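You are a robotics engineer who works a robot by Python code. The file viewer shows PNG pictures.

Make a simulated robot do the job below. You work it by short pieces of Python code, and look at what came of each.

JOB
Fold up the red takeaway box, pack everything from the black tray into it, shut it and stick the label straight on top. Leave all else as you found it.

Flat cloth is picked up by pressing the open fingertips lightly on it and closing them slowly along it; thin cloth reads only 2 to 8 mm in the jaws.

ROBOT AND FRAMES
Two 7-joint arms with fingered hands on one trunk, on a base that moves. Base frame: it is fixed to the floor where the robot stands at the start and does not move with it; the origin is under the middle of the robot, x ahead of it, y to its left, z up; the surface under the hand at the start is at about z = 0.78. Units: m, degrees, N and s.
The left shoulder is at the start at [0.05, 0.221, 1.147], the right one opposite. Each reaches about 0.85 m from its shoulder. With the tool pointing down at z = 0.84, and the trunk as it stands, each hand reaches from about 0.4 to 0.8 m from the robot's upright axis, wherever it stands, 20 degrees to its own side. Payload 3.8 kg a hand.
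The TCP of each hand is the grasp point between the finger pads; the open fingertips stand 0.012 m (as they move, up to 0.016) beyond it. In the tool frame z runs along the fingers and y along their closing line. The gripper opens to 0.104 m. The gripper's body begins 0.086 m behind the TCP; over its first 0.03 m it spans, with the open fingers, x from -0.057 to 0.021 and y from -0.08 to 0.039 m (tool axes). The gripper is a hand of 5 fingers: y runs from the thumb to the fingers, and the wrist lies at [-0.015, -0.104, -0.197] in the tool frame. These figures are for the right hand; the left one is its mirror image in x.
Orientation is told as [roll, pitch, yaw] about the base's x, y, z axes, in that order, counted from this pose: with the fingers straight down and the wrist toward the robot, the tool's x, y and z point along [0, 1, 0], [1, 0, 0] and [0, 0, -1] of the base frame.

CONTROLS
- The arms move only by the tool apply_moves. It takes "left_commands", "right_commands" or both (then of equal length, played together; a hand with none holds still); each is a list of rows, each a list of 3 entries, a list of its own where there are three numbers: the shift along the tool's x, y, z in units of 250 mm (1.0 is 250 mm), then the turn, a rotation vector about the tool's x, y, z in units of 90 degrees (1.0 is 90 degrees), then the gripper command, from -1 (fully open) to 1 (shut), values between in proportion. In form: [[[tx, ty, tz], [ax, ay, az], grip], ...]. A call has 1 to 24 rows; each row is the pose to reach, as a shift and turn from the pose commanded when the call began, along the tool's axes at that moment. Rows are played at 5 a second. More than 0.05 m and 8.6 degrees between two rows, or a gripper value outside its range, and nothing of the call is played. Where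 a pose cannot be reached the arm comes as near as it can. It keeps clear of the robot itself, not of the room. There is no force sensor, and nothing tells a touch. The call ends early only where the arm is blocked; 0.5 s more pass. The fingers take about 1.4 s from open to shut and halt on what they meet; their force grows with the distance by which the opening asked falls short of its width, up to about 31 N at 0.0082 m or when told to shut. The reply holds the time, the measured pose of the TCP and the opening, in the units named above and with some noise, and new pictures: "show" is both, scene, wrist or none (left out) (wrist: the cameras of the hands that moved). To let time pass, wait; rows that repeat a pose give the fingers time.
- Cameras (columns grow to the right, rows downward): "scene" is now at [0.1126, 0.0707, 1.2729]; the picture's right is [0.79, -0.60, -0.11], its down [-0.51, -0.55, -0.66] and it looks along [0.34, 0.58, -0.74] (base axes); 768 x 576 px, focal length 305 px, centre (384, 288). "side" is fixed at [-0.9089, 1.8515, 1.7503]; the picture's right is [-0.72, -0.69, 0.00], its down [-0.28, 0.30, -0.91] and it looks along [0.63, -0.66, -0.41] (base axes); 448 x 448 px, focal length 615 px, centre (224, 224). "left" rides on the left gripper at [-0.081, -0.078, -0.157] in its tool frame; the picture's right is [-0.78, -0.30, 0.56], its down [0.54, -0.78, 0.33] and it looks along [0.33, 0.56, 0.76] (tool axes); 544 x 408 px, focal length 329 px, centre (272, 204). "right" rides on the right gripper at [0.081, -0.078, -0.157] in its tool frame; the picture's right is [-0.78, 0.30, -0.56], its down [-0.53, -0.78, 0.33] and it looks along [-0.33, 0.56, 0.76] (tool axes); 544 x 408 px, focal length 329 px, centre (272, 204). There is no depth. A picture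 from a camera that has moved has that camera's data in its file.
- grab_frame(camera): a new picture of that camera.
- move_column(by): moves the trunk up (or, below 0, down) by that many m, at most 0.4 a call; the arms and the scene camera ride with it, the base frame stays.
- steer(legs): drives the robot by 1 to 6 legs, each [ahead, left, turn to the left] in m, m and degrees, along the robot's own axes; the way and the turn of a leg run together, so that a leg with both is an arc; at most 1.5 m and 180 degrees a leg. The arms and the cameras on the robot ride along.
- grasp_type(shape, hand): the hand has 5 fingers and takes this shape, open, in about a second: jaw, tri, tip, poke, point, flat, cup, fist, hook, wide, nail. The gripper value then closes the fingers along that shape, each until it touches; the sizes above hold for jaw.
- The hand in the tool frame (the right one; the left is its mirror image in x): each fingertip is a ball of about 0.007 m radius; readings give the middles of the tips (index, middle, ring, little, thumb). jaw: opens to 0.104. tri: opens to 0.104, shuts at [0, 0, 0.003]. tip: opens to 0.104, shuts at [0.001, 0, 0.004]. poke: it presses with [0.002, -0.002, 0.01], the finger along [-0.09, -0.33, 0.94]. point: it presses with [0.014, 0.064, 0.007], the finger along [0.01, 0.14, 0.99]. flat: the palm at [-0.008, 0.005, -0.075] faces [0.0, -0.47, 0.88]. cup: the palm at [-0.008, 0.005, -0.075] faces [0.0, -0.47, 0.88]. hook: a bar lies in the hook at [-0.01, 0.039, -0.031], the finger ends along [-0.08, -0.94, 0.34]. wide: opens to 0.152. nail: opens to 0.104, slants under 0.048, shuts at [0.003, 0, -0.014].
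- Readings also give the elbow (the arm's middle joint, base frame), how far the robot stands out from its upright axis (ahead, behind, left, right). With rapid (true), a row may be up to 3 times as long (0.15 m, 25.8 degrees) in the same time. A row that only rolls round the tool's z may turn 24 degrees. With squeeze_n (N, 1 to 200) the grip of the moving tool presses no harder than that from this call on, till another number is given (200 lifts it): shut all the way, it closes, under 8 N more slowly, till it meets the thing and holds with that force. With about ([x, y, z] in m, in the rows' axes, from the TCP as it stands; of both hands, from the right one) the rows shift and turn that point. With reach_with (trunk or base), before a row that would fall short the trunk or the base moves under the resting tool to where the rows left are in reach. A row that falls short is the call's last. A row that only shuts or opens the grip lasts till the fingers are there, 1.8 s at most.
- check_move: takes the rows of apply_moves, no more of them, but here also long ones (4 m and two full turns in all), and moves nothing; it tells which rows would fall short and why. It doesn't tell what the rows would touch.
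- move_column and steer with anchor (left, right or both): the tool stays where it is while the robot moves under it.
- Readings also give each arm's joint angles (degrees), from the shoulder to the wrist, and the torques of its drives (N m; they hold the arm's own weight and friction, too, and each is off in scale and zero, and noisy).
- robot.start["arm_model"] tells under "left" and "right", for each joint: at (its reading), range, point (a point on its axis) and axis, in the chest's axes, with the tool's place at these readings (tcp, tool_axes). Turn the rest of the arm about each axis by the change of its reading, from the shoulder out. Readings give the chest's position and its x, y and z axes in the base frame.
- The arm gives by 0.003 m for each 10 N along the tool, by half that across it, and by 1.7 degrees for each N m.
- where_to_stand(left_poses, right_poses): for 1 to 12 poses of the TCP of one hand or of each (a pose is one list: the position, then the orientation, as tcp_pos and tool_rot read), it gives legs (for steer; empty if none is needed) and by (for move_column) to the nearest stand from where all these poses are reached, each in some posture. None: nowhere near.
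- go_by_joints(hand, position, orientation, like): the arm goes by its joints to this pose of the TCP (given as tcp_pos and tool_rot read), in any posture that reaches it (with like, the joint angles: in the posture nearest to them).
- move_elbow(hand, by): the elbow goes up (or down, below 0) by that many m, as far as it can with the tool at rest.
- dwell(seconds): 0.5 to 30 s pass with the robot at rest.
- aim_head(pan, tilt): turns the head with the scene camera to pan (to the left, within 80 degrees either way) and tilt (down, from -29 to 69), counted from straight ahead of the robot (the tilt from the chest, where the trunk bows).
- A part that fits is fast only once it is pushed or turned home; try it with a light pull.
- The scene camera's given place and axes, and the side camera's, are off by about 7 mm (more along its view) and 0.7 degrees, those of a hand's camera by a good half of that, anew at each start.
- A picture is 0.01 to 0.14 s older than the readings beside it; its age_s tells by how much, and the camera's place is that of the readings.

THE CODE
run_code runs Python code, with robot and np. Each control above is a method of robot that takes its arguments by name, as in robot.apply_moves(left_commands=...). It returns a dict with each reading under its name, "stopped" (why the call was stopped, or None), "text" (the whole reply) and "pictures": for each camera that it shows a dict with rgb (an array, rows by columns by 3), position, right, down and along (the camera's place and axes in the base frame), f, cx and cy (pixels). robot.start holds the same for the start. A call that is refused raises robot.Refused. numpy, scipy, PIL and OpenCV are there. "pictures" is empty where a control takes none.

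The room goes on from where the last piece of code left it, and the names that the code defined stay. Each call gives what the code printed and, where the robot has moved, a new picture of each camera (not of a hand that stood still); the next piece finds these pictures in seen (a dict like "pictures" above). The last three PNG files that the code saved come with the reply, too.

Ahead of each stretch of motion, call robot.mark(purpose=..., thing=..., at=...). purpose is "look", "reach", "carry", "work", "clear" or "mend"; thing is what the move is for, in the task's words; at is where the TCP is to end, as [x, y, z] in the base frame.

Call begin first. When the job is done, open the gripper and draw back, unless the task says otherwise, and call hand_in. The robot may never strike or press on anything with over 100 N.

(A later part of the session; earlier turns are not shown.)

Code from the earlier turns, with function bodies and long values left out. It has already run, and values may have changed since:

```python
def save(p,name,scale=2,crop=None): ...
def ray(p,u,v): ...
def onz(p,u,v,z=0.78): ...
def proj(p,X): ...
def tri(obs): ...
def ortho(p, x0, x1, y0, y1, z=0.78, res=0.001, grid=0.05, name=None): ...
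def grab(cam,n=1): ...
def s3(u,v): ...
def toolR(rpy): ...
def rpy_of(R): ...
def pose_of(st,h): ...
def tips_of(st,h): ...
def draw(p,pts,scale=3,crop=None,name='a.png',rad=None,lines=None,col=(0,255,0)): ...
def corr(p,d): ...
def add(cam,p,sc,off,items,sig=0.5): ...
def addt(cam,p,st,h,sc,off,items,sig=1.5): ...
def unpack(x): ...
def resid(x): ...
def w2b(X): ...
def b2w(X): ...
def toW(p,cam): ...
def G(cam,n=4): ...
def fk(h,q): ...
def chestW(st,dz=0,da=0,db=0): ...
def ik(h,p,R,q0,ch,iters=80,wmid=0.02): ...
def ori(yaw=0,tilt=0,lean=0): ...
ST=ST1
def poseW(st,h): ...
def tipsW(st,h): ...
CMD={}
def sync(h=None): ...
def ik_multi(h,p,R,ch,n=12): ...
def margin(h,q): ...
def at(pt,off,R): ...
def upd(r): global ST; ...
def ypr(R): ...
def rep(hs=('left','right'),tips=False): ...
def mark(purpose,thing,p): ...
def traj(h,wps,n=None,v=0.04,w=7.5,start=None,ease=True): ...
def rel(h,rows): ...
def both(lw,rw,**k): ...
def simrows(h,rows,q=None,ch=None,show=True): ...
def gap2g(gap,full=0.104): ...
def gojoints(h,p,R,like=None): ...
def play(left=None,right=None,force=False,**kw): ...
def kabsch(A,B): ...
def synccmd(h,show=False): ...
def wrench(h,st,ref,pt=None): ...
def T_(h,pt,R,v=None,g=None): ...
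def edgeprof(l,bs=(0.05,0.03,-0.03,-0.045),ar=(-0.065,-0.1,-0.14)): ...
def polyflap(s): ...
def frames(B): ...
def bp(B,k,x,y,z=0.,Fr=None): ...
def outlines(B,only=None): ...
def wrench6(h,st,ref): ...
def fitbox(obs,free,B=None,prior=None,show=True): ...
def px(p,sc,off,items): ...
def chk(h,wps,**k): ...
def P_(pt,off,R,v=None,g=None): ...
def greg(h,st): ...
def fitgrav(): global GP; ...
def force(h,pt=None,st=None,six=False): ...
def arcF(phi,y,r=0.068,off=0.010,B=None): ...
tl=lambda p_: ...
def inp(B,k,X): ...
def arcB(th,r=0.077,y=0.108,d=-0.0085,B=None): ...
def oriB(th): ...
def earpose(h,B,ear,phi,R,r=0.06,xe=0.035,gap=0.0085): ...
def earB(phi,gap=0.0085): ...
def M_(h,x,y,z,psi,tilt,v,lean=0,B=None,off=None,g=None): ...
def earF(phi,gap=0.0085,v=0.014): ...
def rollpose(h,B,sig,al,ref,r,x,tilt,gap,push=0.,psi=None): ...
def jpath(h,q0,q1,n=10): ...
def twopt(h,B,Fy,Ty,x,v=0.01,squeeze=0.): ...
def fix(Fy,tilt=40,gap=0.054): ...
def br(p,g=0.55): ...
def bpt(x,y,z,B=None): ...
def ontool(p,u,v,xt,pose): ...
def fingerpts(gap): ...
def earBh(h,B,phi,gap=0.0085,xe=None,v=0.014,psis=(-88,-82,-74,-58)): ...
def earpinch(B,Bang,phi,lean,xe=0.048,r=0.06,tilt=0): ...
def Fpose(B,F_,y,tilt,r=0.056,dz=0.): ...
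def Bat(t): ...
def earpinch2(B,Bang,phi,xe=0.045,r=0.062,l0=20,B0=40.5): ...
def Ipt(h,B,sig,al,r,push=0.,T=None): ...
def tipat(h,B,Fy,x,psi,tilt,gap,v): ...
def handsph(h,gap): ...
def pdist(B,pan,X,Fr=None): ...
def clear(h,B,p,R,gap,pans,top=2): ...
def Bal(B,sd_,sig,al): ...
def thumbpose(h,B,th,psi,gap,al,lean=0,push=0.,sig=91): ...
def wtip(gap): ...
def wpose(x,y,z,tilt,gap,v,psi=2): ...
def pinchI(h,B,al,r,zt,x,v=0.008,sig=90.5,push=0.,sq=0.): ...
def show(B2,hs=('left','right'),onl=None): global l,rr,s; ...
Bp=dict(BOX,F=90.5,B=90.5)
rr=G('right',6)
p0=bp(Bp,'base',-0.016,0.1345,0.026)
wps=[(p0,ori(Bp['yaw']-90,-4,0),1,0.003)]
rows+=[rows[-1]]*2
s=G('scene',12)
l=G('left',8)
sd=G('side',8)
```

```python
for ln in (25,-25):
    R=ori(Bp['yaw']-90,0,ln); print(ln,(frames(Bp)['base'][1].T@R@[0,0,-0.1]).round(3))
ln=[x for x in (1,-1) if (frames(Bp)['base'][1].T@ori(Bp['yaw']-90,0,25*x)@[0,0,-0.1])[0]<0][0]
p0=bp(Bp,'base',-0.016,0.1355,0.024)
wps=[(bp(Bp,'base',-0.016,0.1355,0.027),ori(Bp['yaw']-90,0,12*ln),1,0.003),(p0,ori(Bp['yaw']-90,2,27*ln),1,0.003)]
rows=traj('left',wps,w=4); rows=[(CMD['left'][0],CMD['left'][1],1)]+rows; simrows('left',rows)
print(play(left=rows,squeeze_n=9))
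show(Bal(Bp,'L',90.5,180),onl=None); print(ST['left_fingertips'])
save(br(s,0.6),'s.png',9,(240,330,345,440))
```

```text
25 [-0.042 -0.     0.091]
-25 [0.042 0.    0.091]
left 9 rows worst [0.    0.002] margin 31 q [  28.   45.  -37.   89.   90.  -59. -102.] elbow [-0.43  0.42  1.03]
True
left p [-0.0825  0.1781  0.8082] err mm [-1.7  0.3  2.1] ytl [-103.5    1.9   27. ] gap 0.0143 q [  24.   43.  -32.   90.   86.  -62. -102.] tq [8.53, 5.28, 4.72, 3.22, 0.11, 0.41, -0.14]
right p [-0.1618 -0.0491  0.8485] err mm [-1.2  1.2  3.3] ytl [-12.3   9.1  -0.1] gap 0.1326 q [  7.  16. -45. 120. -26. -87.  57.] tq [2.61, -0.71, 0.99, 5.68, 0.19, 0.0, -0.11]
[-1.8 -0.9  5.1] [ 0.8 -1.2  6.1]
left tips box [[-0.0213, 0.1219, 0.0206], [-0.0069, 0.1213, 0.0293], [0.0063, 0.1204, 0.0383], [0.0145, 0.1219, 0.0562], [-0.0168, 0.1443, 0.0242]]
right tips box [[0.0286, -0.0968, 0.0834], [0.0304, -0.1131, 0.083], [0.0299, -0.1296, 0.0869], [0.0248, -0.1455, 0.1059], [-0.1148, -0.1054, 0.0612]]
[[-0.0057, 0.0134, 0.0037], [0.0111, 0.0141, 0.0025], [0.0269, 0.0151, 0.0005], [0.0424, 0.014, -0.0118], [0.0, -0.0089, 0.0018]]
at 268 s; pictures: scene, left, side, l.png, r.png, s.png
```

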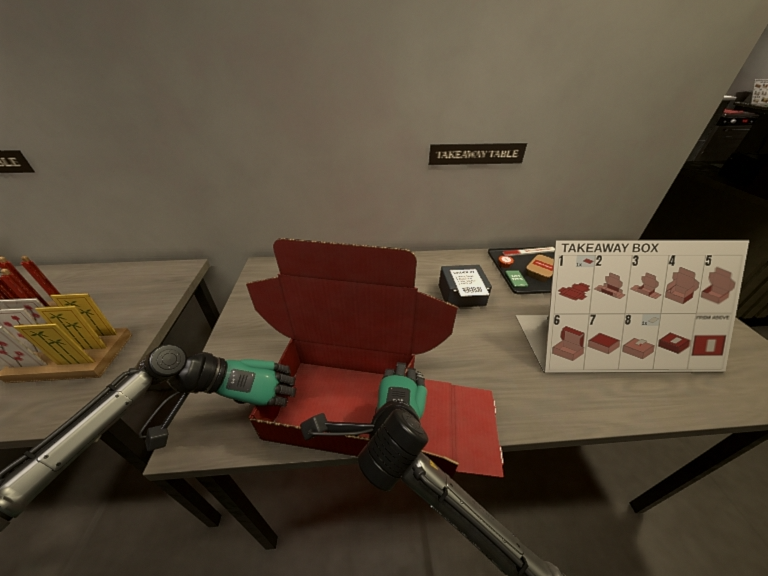

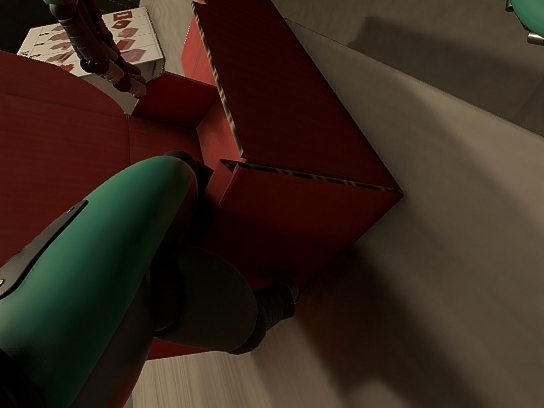

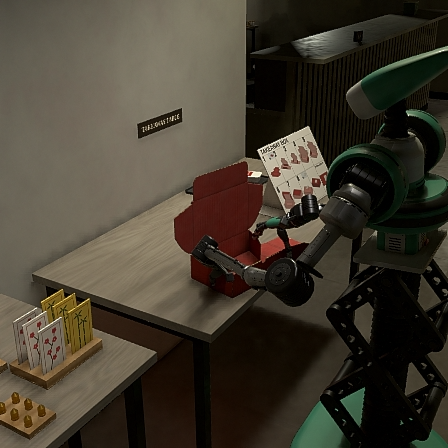

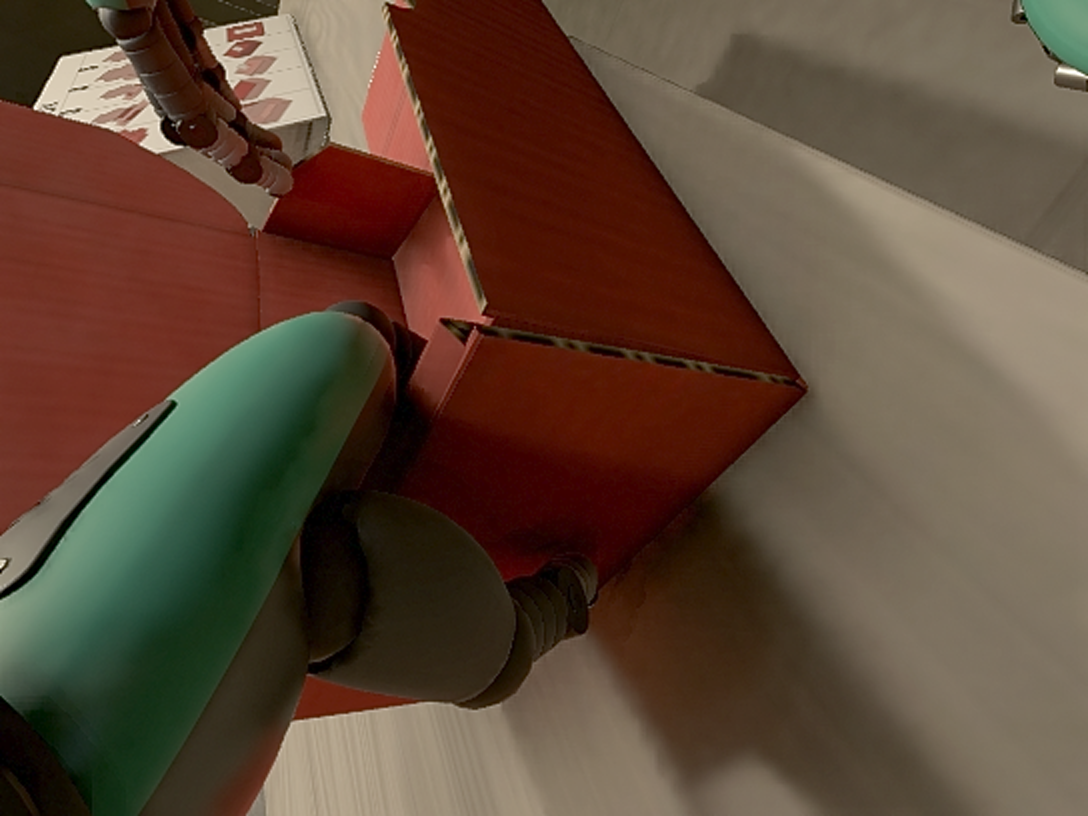

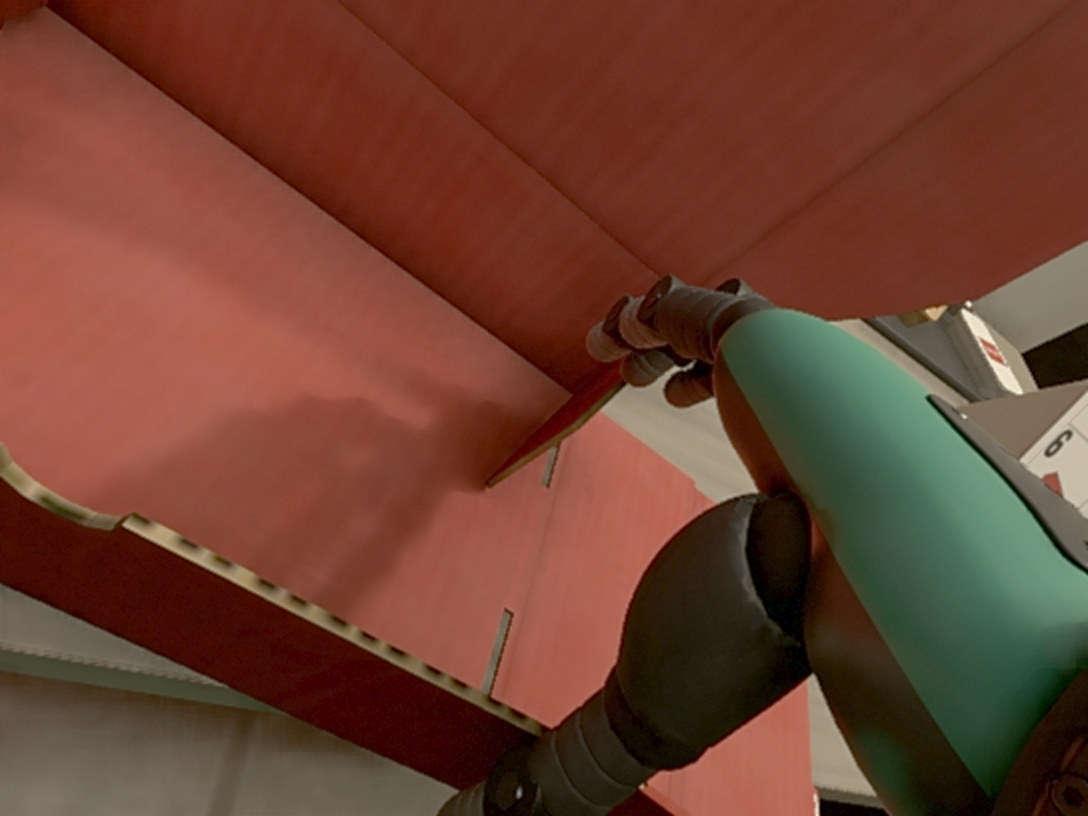

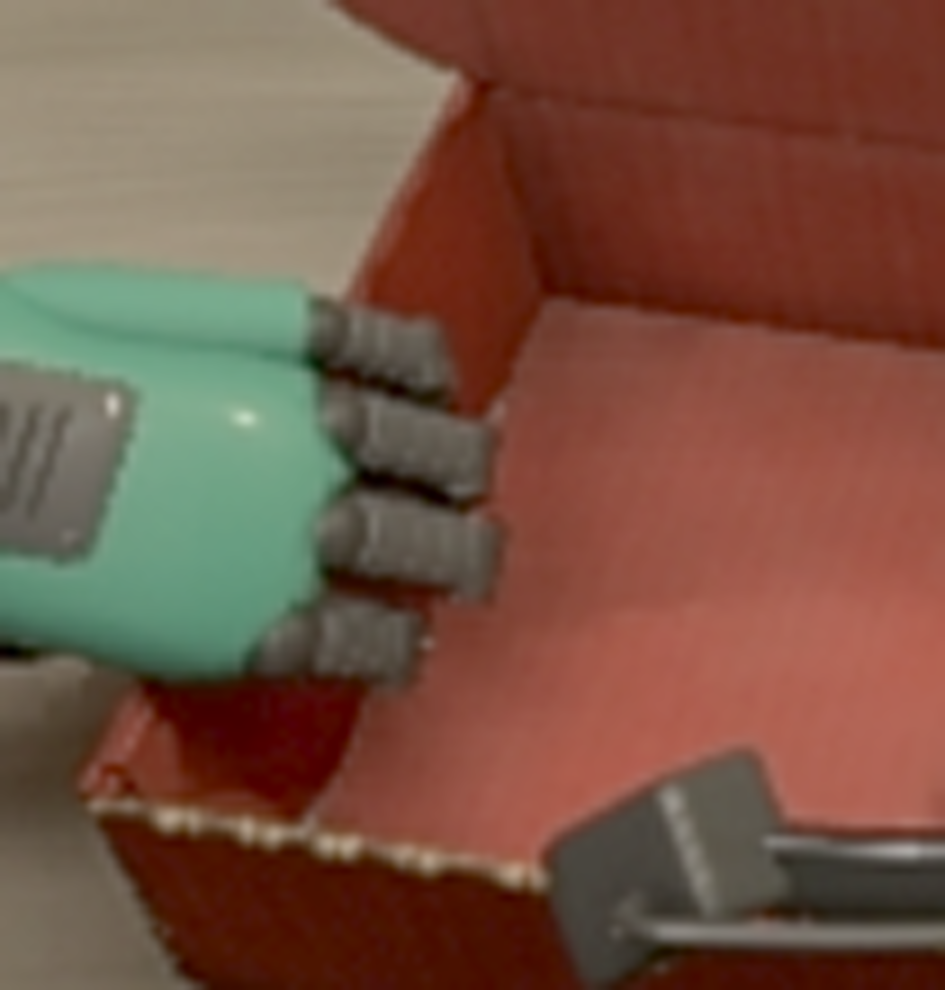

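```python
l=G('left',6)
draw(br(l,0.55),[],12,(190,135,270,205),'l.png',lines=outlines(dict(Bp,SL=90,TL=90,IL=90),['TL','SL'])); save(br(l,0.55),'l2.png',12,(190,135,270,205))
```

```text
at 268 s; pictures: l.png, l2.png
```

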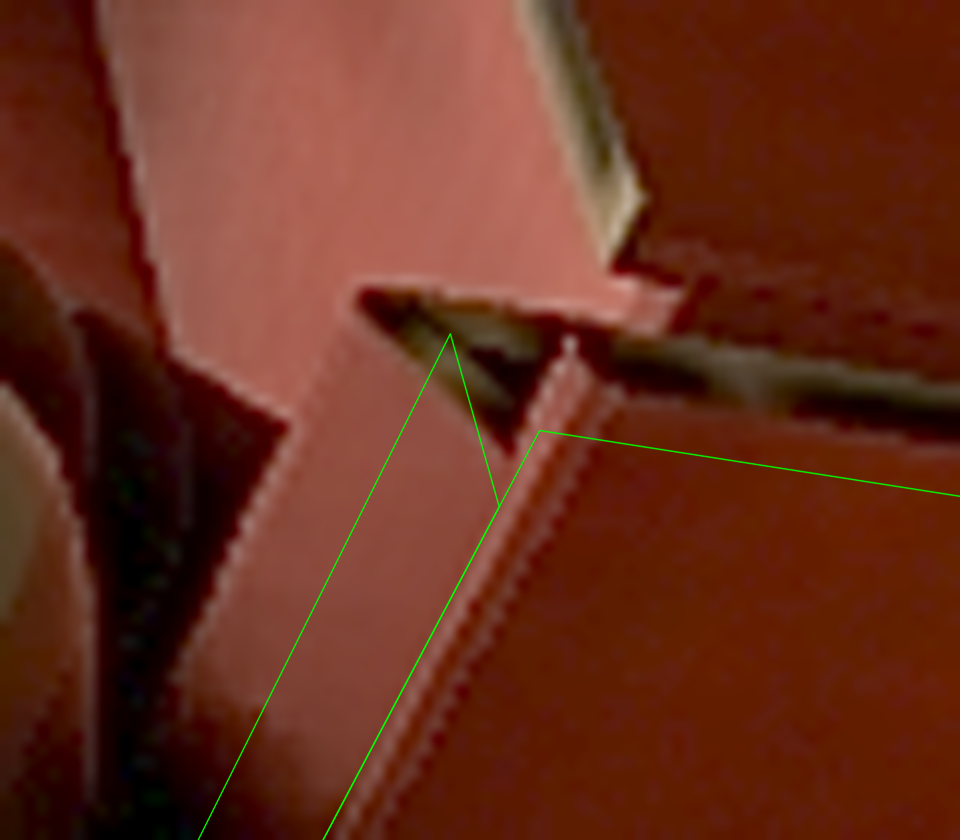

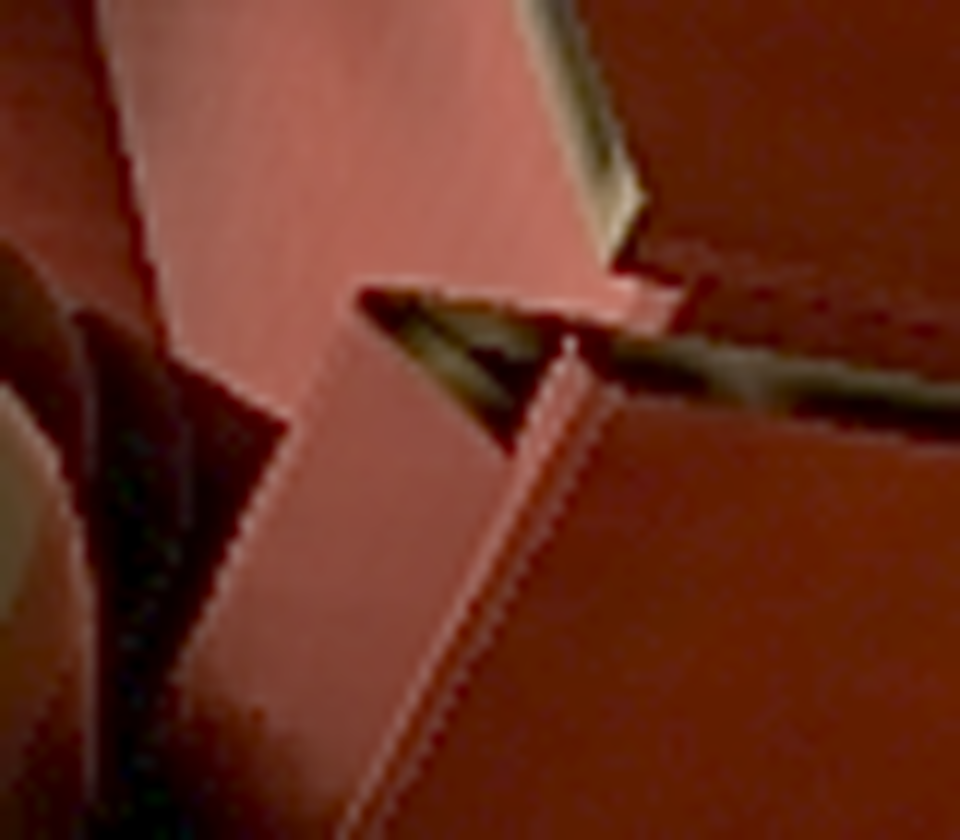

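```python
wps=[(bp(Bp,'base',-0.016,0.1355,0.016),ori(Bp['yaw']-90,2,33*ln),1,0.002)]
rows=traj('left',wps,w=2); rows+=[rows[-1]]
print(play(left=rows))
show(Bal(Bp,'L',90.5,180),onl=None); print(ST['left_fingertips'])
u=proj(l,bp(Bp,'base',-0.089,0.135,0.085)).astype(int)
draw(br(l,0.55),[],12,(u[0]-45,u[1]-35,u[0]+35,u[1]+35),'r.png',lines=outlines(dict(Bp,SL=90,TL=90,IL=90),['TL','SL']))
```

```text
True
left p [-0.0819  0.1781  0.805 ] err mm [-1.1  0.4  6.9] ytl [-103.5    1.7   32.1] gap 0.0123 q [  21.   43.  -30.   92.   87.  -57. -106.] tq [3.03, 6.92, 1.25, 0.82, -1.14, -0.45, -0.33]
right p [-0.1624 -0.0493  0.8485] err mm [-1.8  1.   3.3] ytl [-12.3   9.1  -0.1] gap 0.1327 q [  7.  16. -45. 120. -26. -87.  57.] tq [2.78, -0.59, 1.14, 5.69, 0.22, -0.02, -0.14]
[-2.4 -1.7 15.9] [ 0.9 -1.1  6.1]
left tips box [[-0.0201, 0.1222, 0.0165], [-0.0062, 0.122, 0.0253], [0.005, 0.1219, 0.0373], [0.0123, 0.122, 0.0557], [-0.0167, 0.1442, 0.0208]]
right tips box [[0.0281, -0.0972, 0.0834], [0.0302, -0.1155, 0.0833], [0.0294, -0.13, 0.0869], [0.0243, -0.1459, 0.1059], [-0.1153, -0.1058, 0.0612]]
[[-0.0059, 0.0133, 0.0042], [0.0106, 0.0135, 0.0041], [0.0264, 0.0138, -0.0001], [0.0424, 0.014, -0.0118], [-0.0007, -0.0086, 0.0018]]
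at 270 s; pictures: scene, left, side, s.png, l.png, r.png
```

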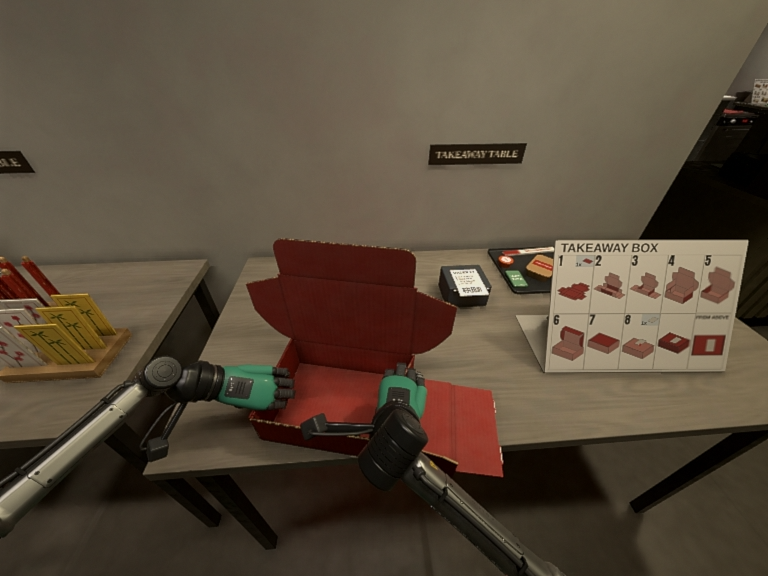

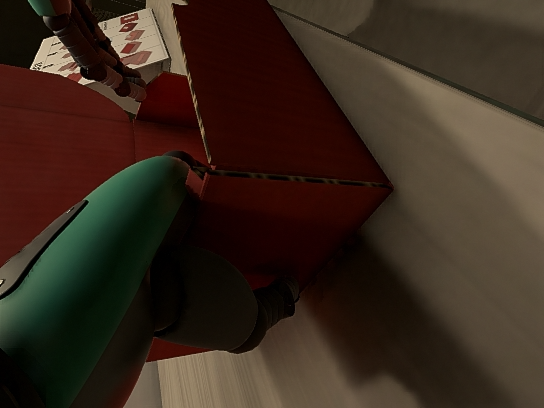

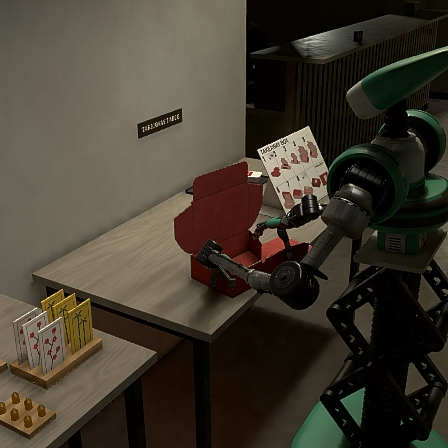

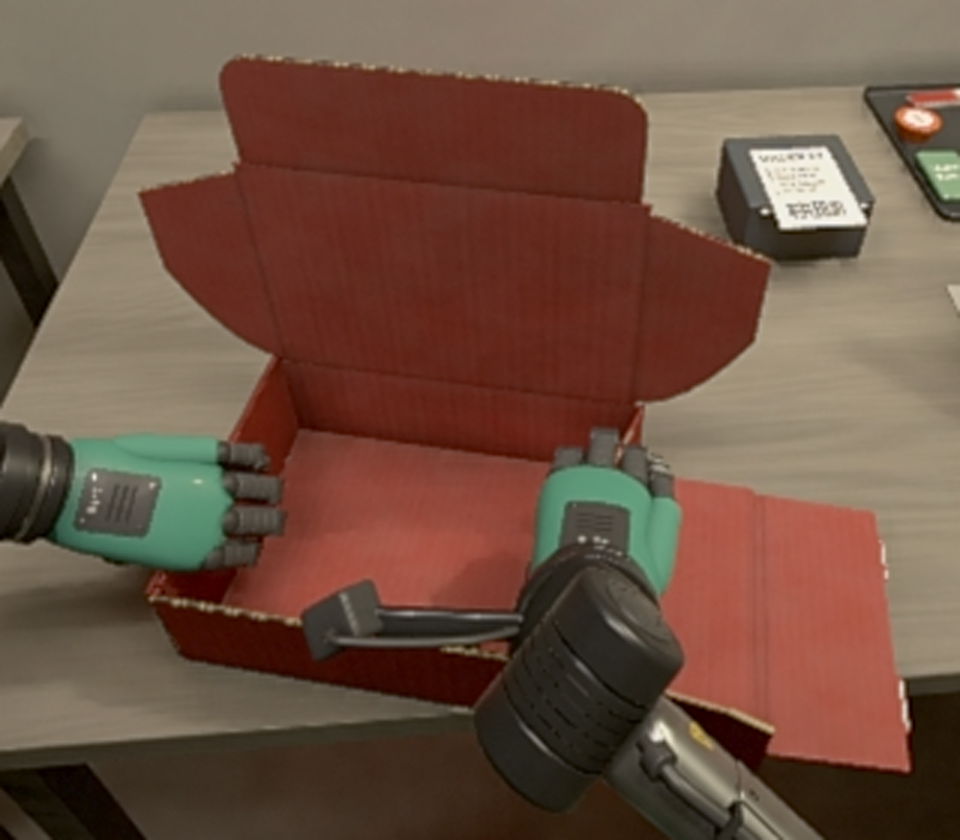

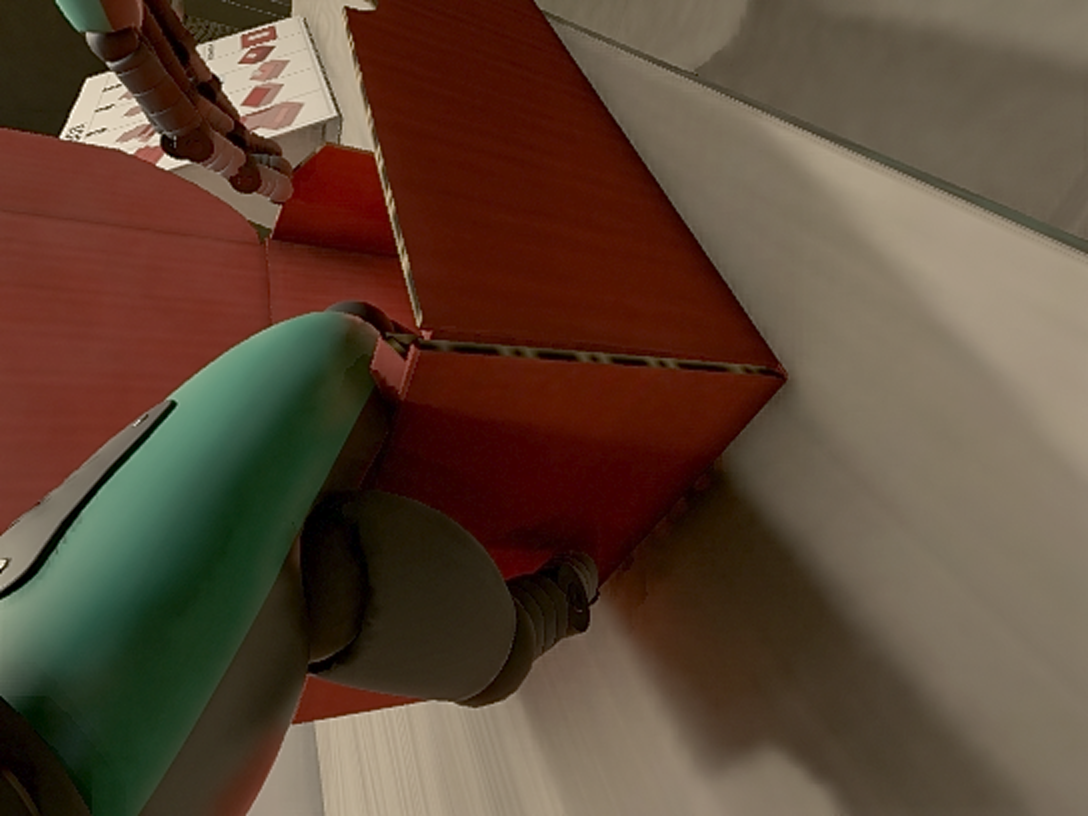

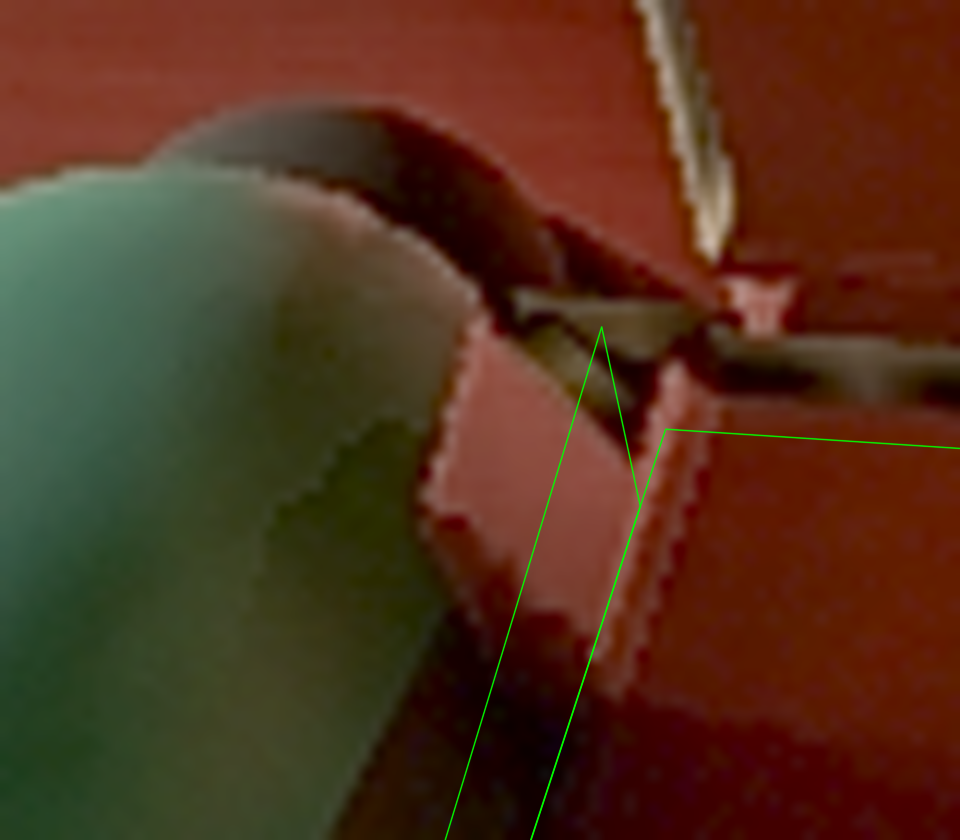

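```python
wps=[(bp(Bp,'base',-0.016,0.1345,0.005),ori(Bp['yaw']-90,0,35*ln),1,0.002)]
rows=traj('left',wps,w=2); rows+=[rows[-1]]
print(play(left=rows))
def tzoom():
    u=proj(l,bp(Bp,'base',-0.089,0.135,0.085)).astype(int)
    draw(br(l,0.55),[],12,(u[0]-45,u[1]-35,u[0]+35,u[1]+35),'r.png',lines=outlines(dict(Bp,SL=90,TL=90,IL=90),['TL','SL']))
show(Bal(Bp,'L',90.5,180),onl=None); print(ST['left_fingertips']); tzoom()
```

```text
True
left p [-0.0809  0.1782  0.803 ] err mm [ 0.2  1.4 15.9] ytl [-103.4   -0.2   33.3] gap 0.0126 q [  20.   44.  -31.   93.   84.  -55. -105.] tq [-3.87, 5.12, -4.52, -2.78, -2.21, -1.36, -0.72]
right p [-0.1627 -0.0501  0.8488] err mm [-2.   0.2  3.6] ytl [-12.4   9.1  -0.1] gap 0.1326 q [  7.  16. -45. 120. -26. -87.  57.] tq [2.77, -1.26, 0.8, 5.97, 0.3, 0.08, -0.15]
[-7.3  2.9 34.4] [ 1.4 -1.8  5.4]
left tips box [[-0.0196, 0.1247, 0.0152], [-0.0051, 0.1237, 0.0235], [0.0059, 0.1222, 0.0354], [0.0129, 0.122, 0.0539], [-0.0143, 0.1446, 0.02]]
right tips box [[0.0281, -0.0981, 0.0837], [0.0304, -0.1148, 0.0834], [0.0292, -0.131, 0.0872], [0.0241, -0.1468, 0.1062], [-0.1154, -0.1065, 0.0615]]
[[-0.006, 0.0113, 0.0028], [0.0107, 0.0123, 0.0038], [0.0264, 0.0138, -0.0001], [0.0424, 0.014, -0.0118], [0.0011, -0.0086, 0.0018]]
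at 271 s; pictures: scene, side, s.png, l.png, r.png
```

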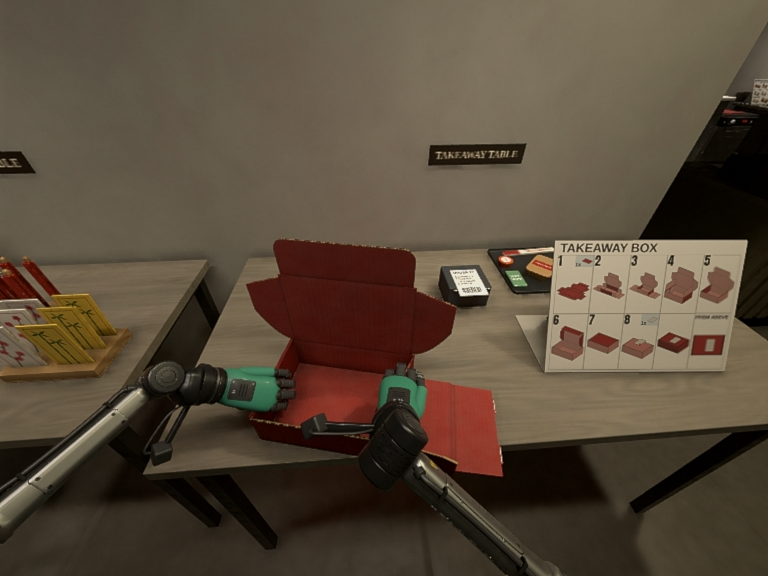

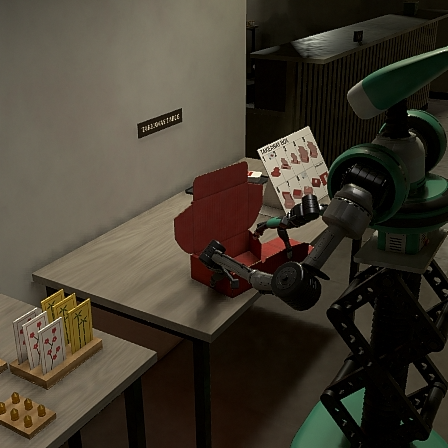

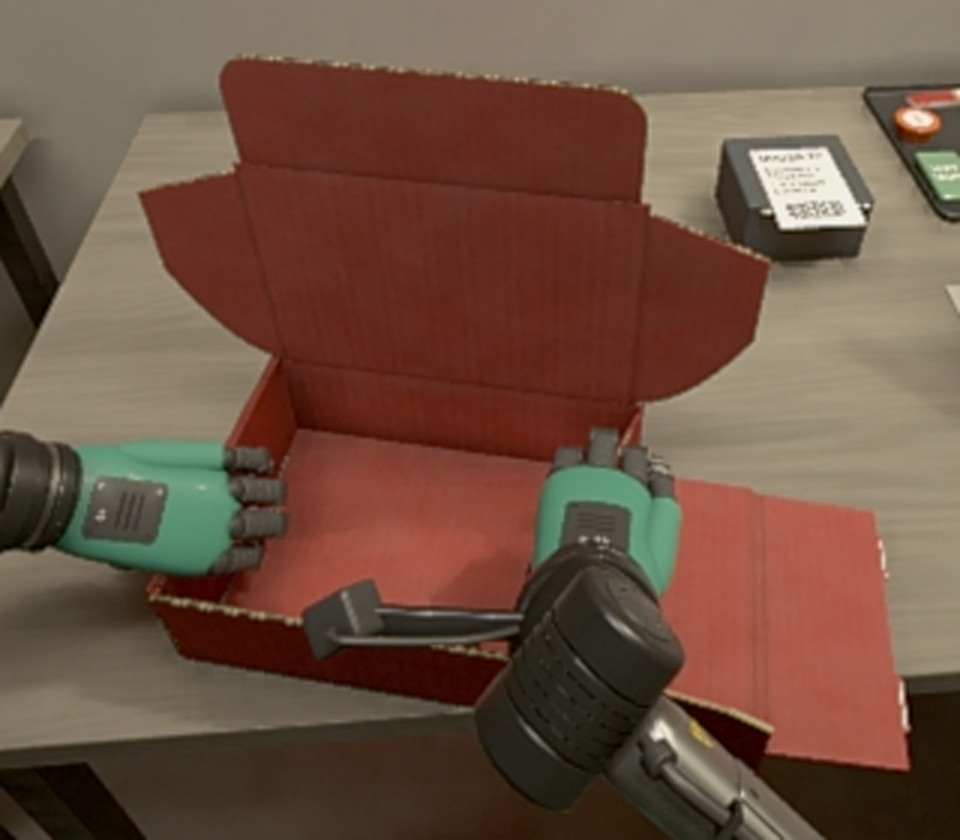

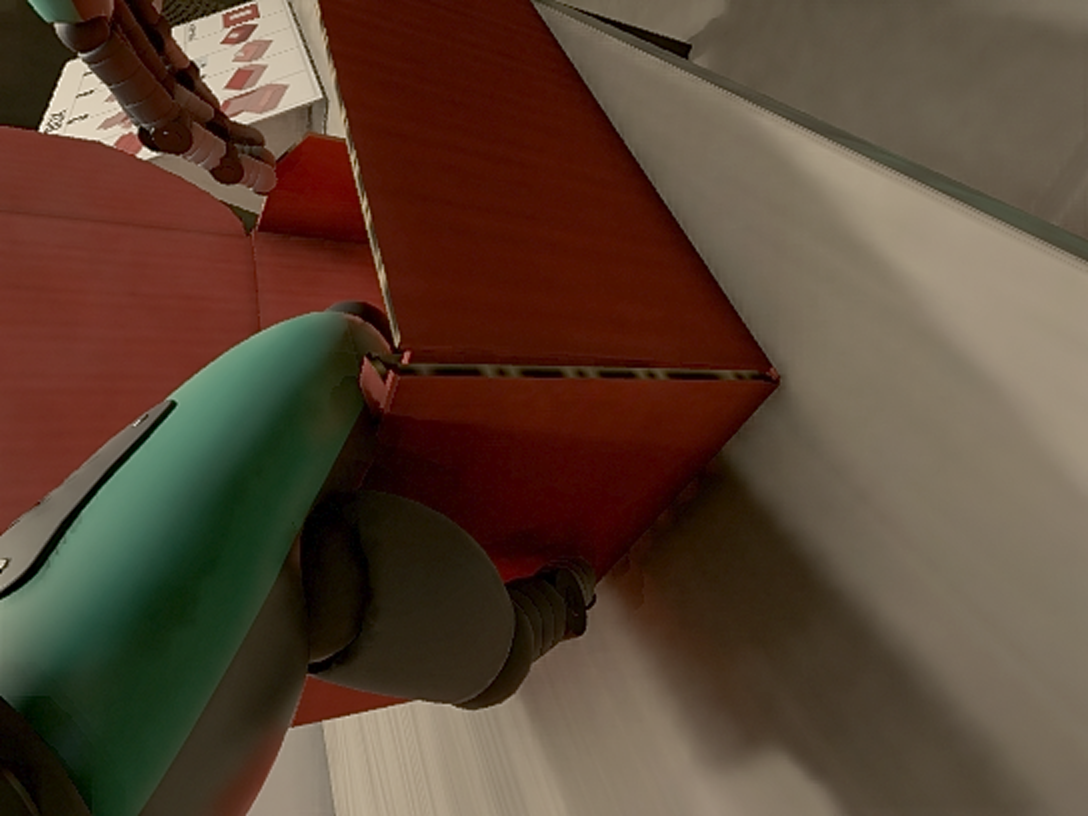

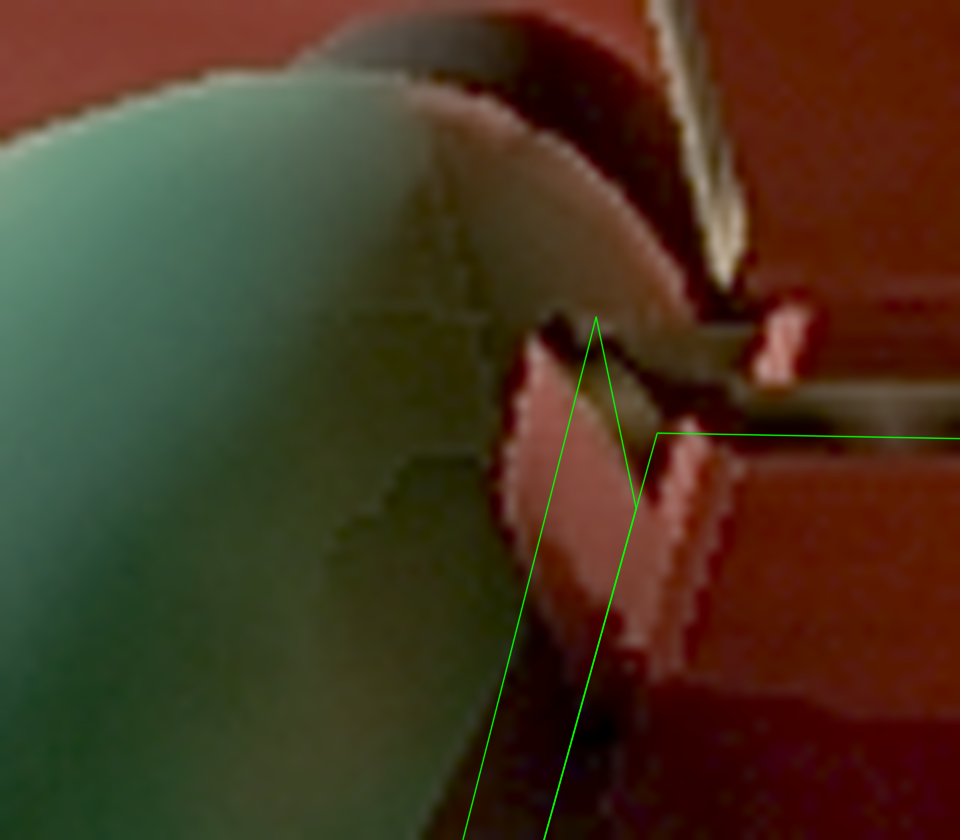

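```python
s=G('scene',12); rr=G('right',8); l=G('left',6)
B2=dict(Bp,SL=90,TL=90,IL=90)
draw(br(s,0.55),[],16,(270,345,330,395),'s.png'); draw(br(rr,0.5),[],12,(0,0,80,60),'r.png',lines=outlines(B2,['IL','base'])); draw(br(l,0.5),[],8,(280,150,400,300),'l.png')
```

```text
at 271 s; pictures: s.png, r.png, l.png
```

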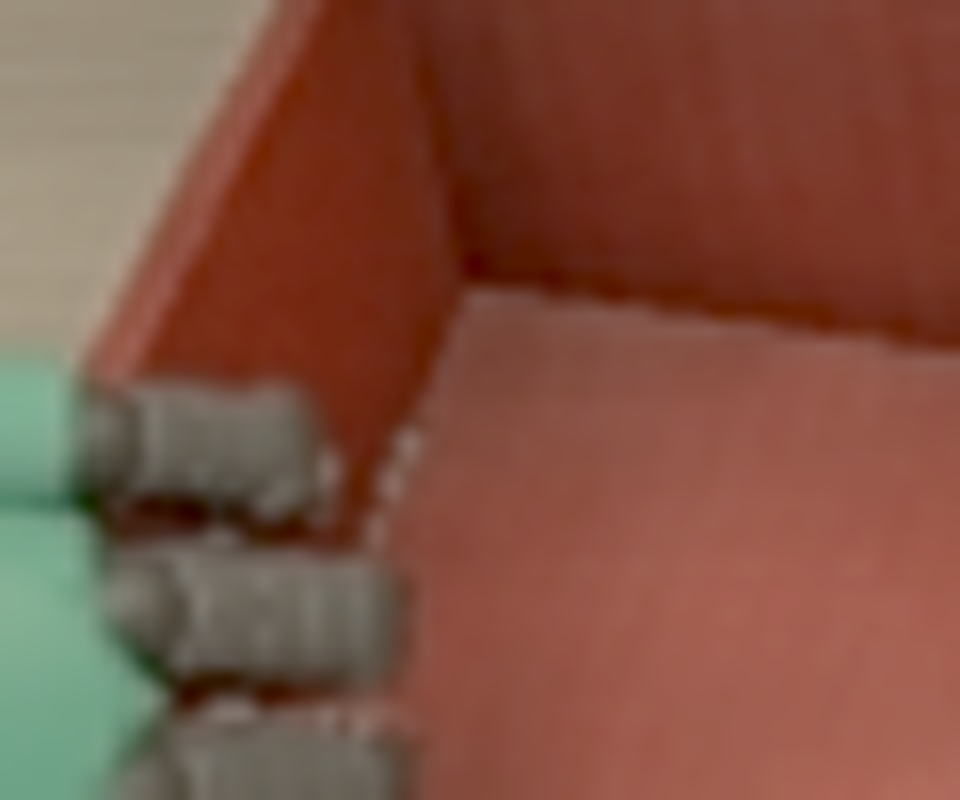

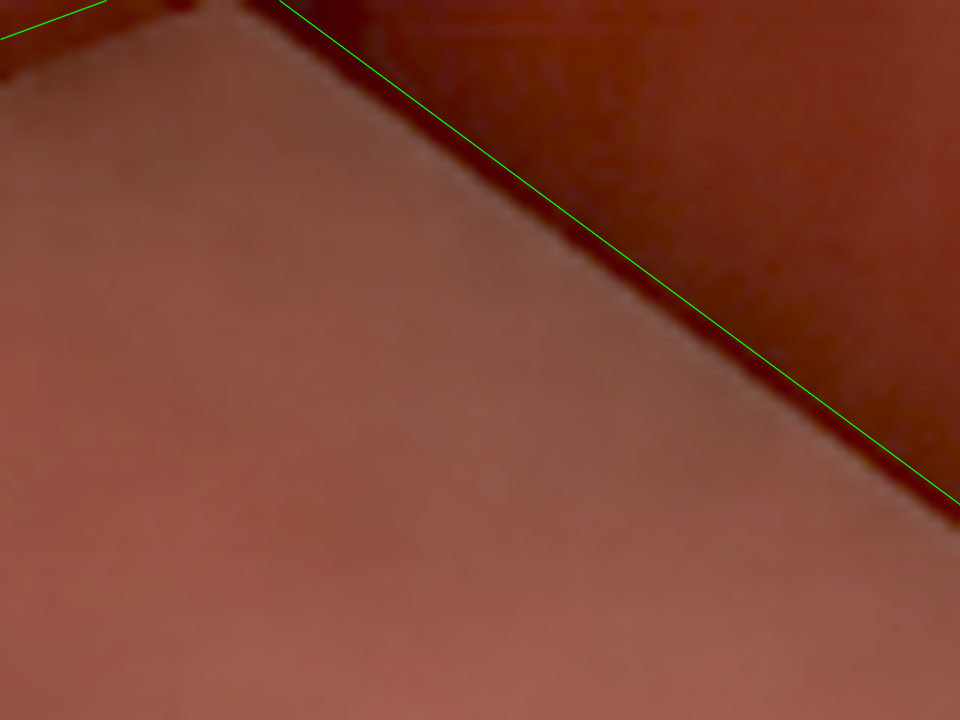

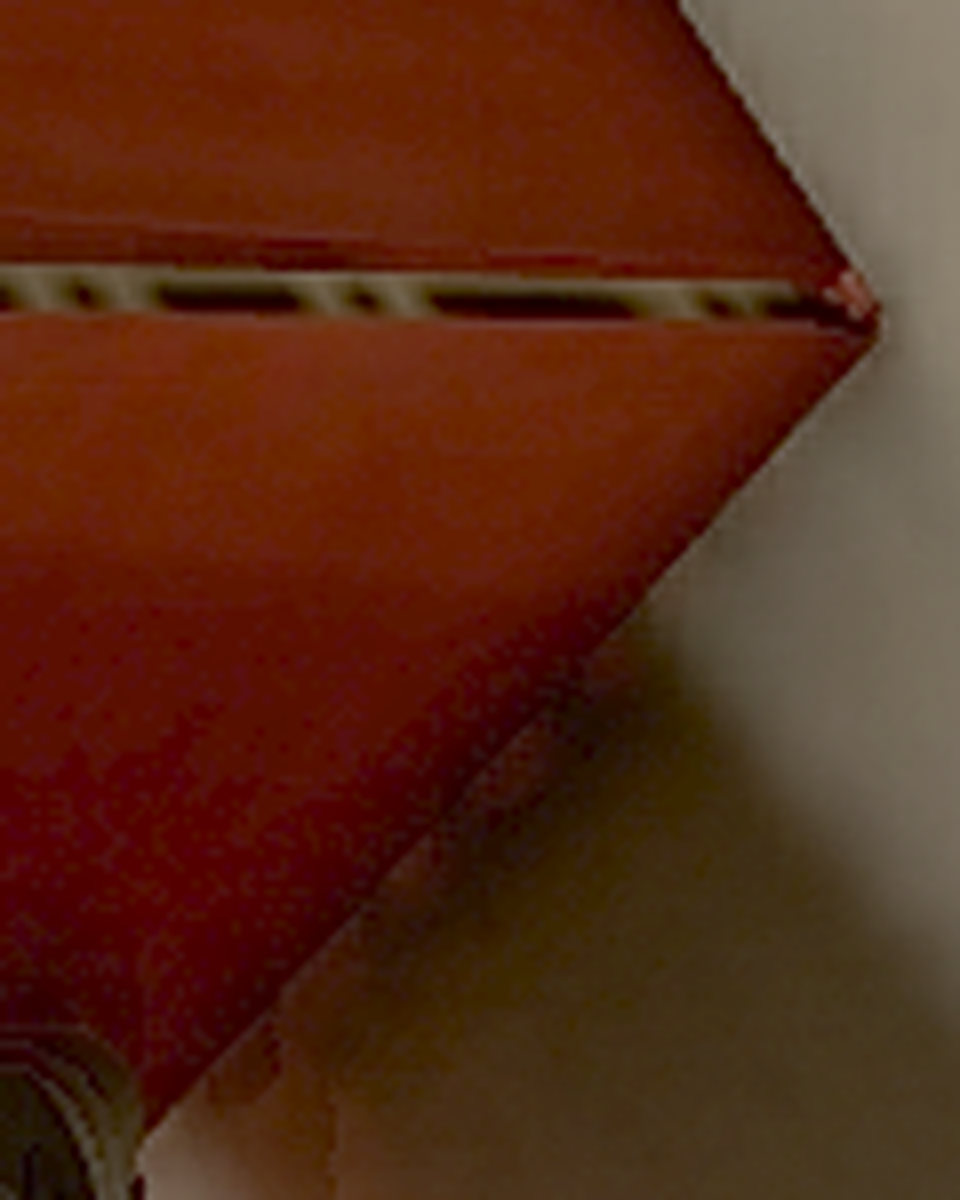

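```python
wps=[(bp(Bp,'base',-0.016,0.1335,-0.002),ori(Bp['yaw']-90,-1,36*ln),1,0.002)]
rows=traj('left',wps,w=2); rows+=[rows[-1]]*2
print(play(left=rows,squeeze_n=14))
show(Bal(Bp,'L',90.5,180),onl=None); print(ST['left_fingertips']); tzoom()
s=G('scene',12); draw(br(s,0.55),[],16,(270,345,330,395),'s.png');
```

```text
True
left p [-0.0811  0.1763  0.8009] err mm [ 0.2  0.5 20.8] ytl [-102.7   -1.6   34. ] gap 0.0126 q [  19.   44.  -31.   94.   82.  -53. -103.] tq [-6.99, 5.36, -7.17, -6.34, -2.96, -1.82, -0.94]
right p [-0.1629 -0.0519  0.8477] err mm [-2.2 -1.6  2.5] ytl [-12.4   9.    0. ] gap 0.1327 q [  7.  16. -45. 120. -26. -87.  57.] tq [3.0, -1.6, 0.99, 5.99, 0.23, 0.17, -0.15]
[-11.4   3.6  45.3] [ 0.9 -1.8  5.3]
left tips box [[-0.0191, 0.1242, 0.0128], [-0.0044, 0.123, 0.0224], [0.0067, 0.1227, 0.0335], [0.0131, 0.1202, 0.0519], [-0.0146, 0.143, 0.0185]]
right tips box [[0.0283, -0.0999, 0.0825], [0.0292, -0.1172, 0.0822], [0.0295, -0.1328, 0.0859], [0.0244, -0.1487, 0.1049], [-0.1152, -0.1083, 0.0605]]
[[-0.0061, 0.0099, 0.0028], [0.0115, 0.0113, 0.003], [0.0268, 0.0117, 0.0], [0.0424, 0.014, -0.0118], [0.0011, -0.0089, 0.0013]]
at 273 s; pictures: scene, side, l.png, r.png, s.png
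```

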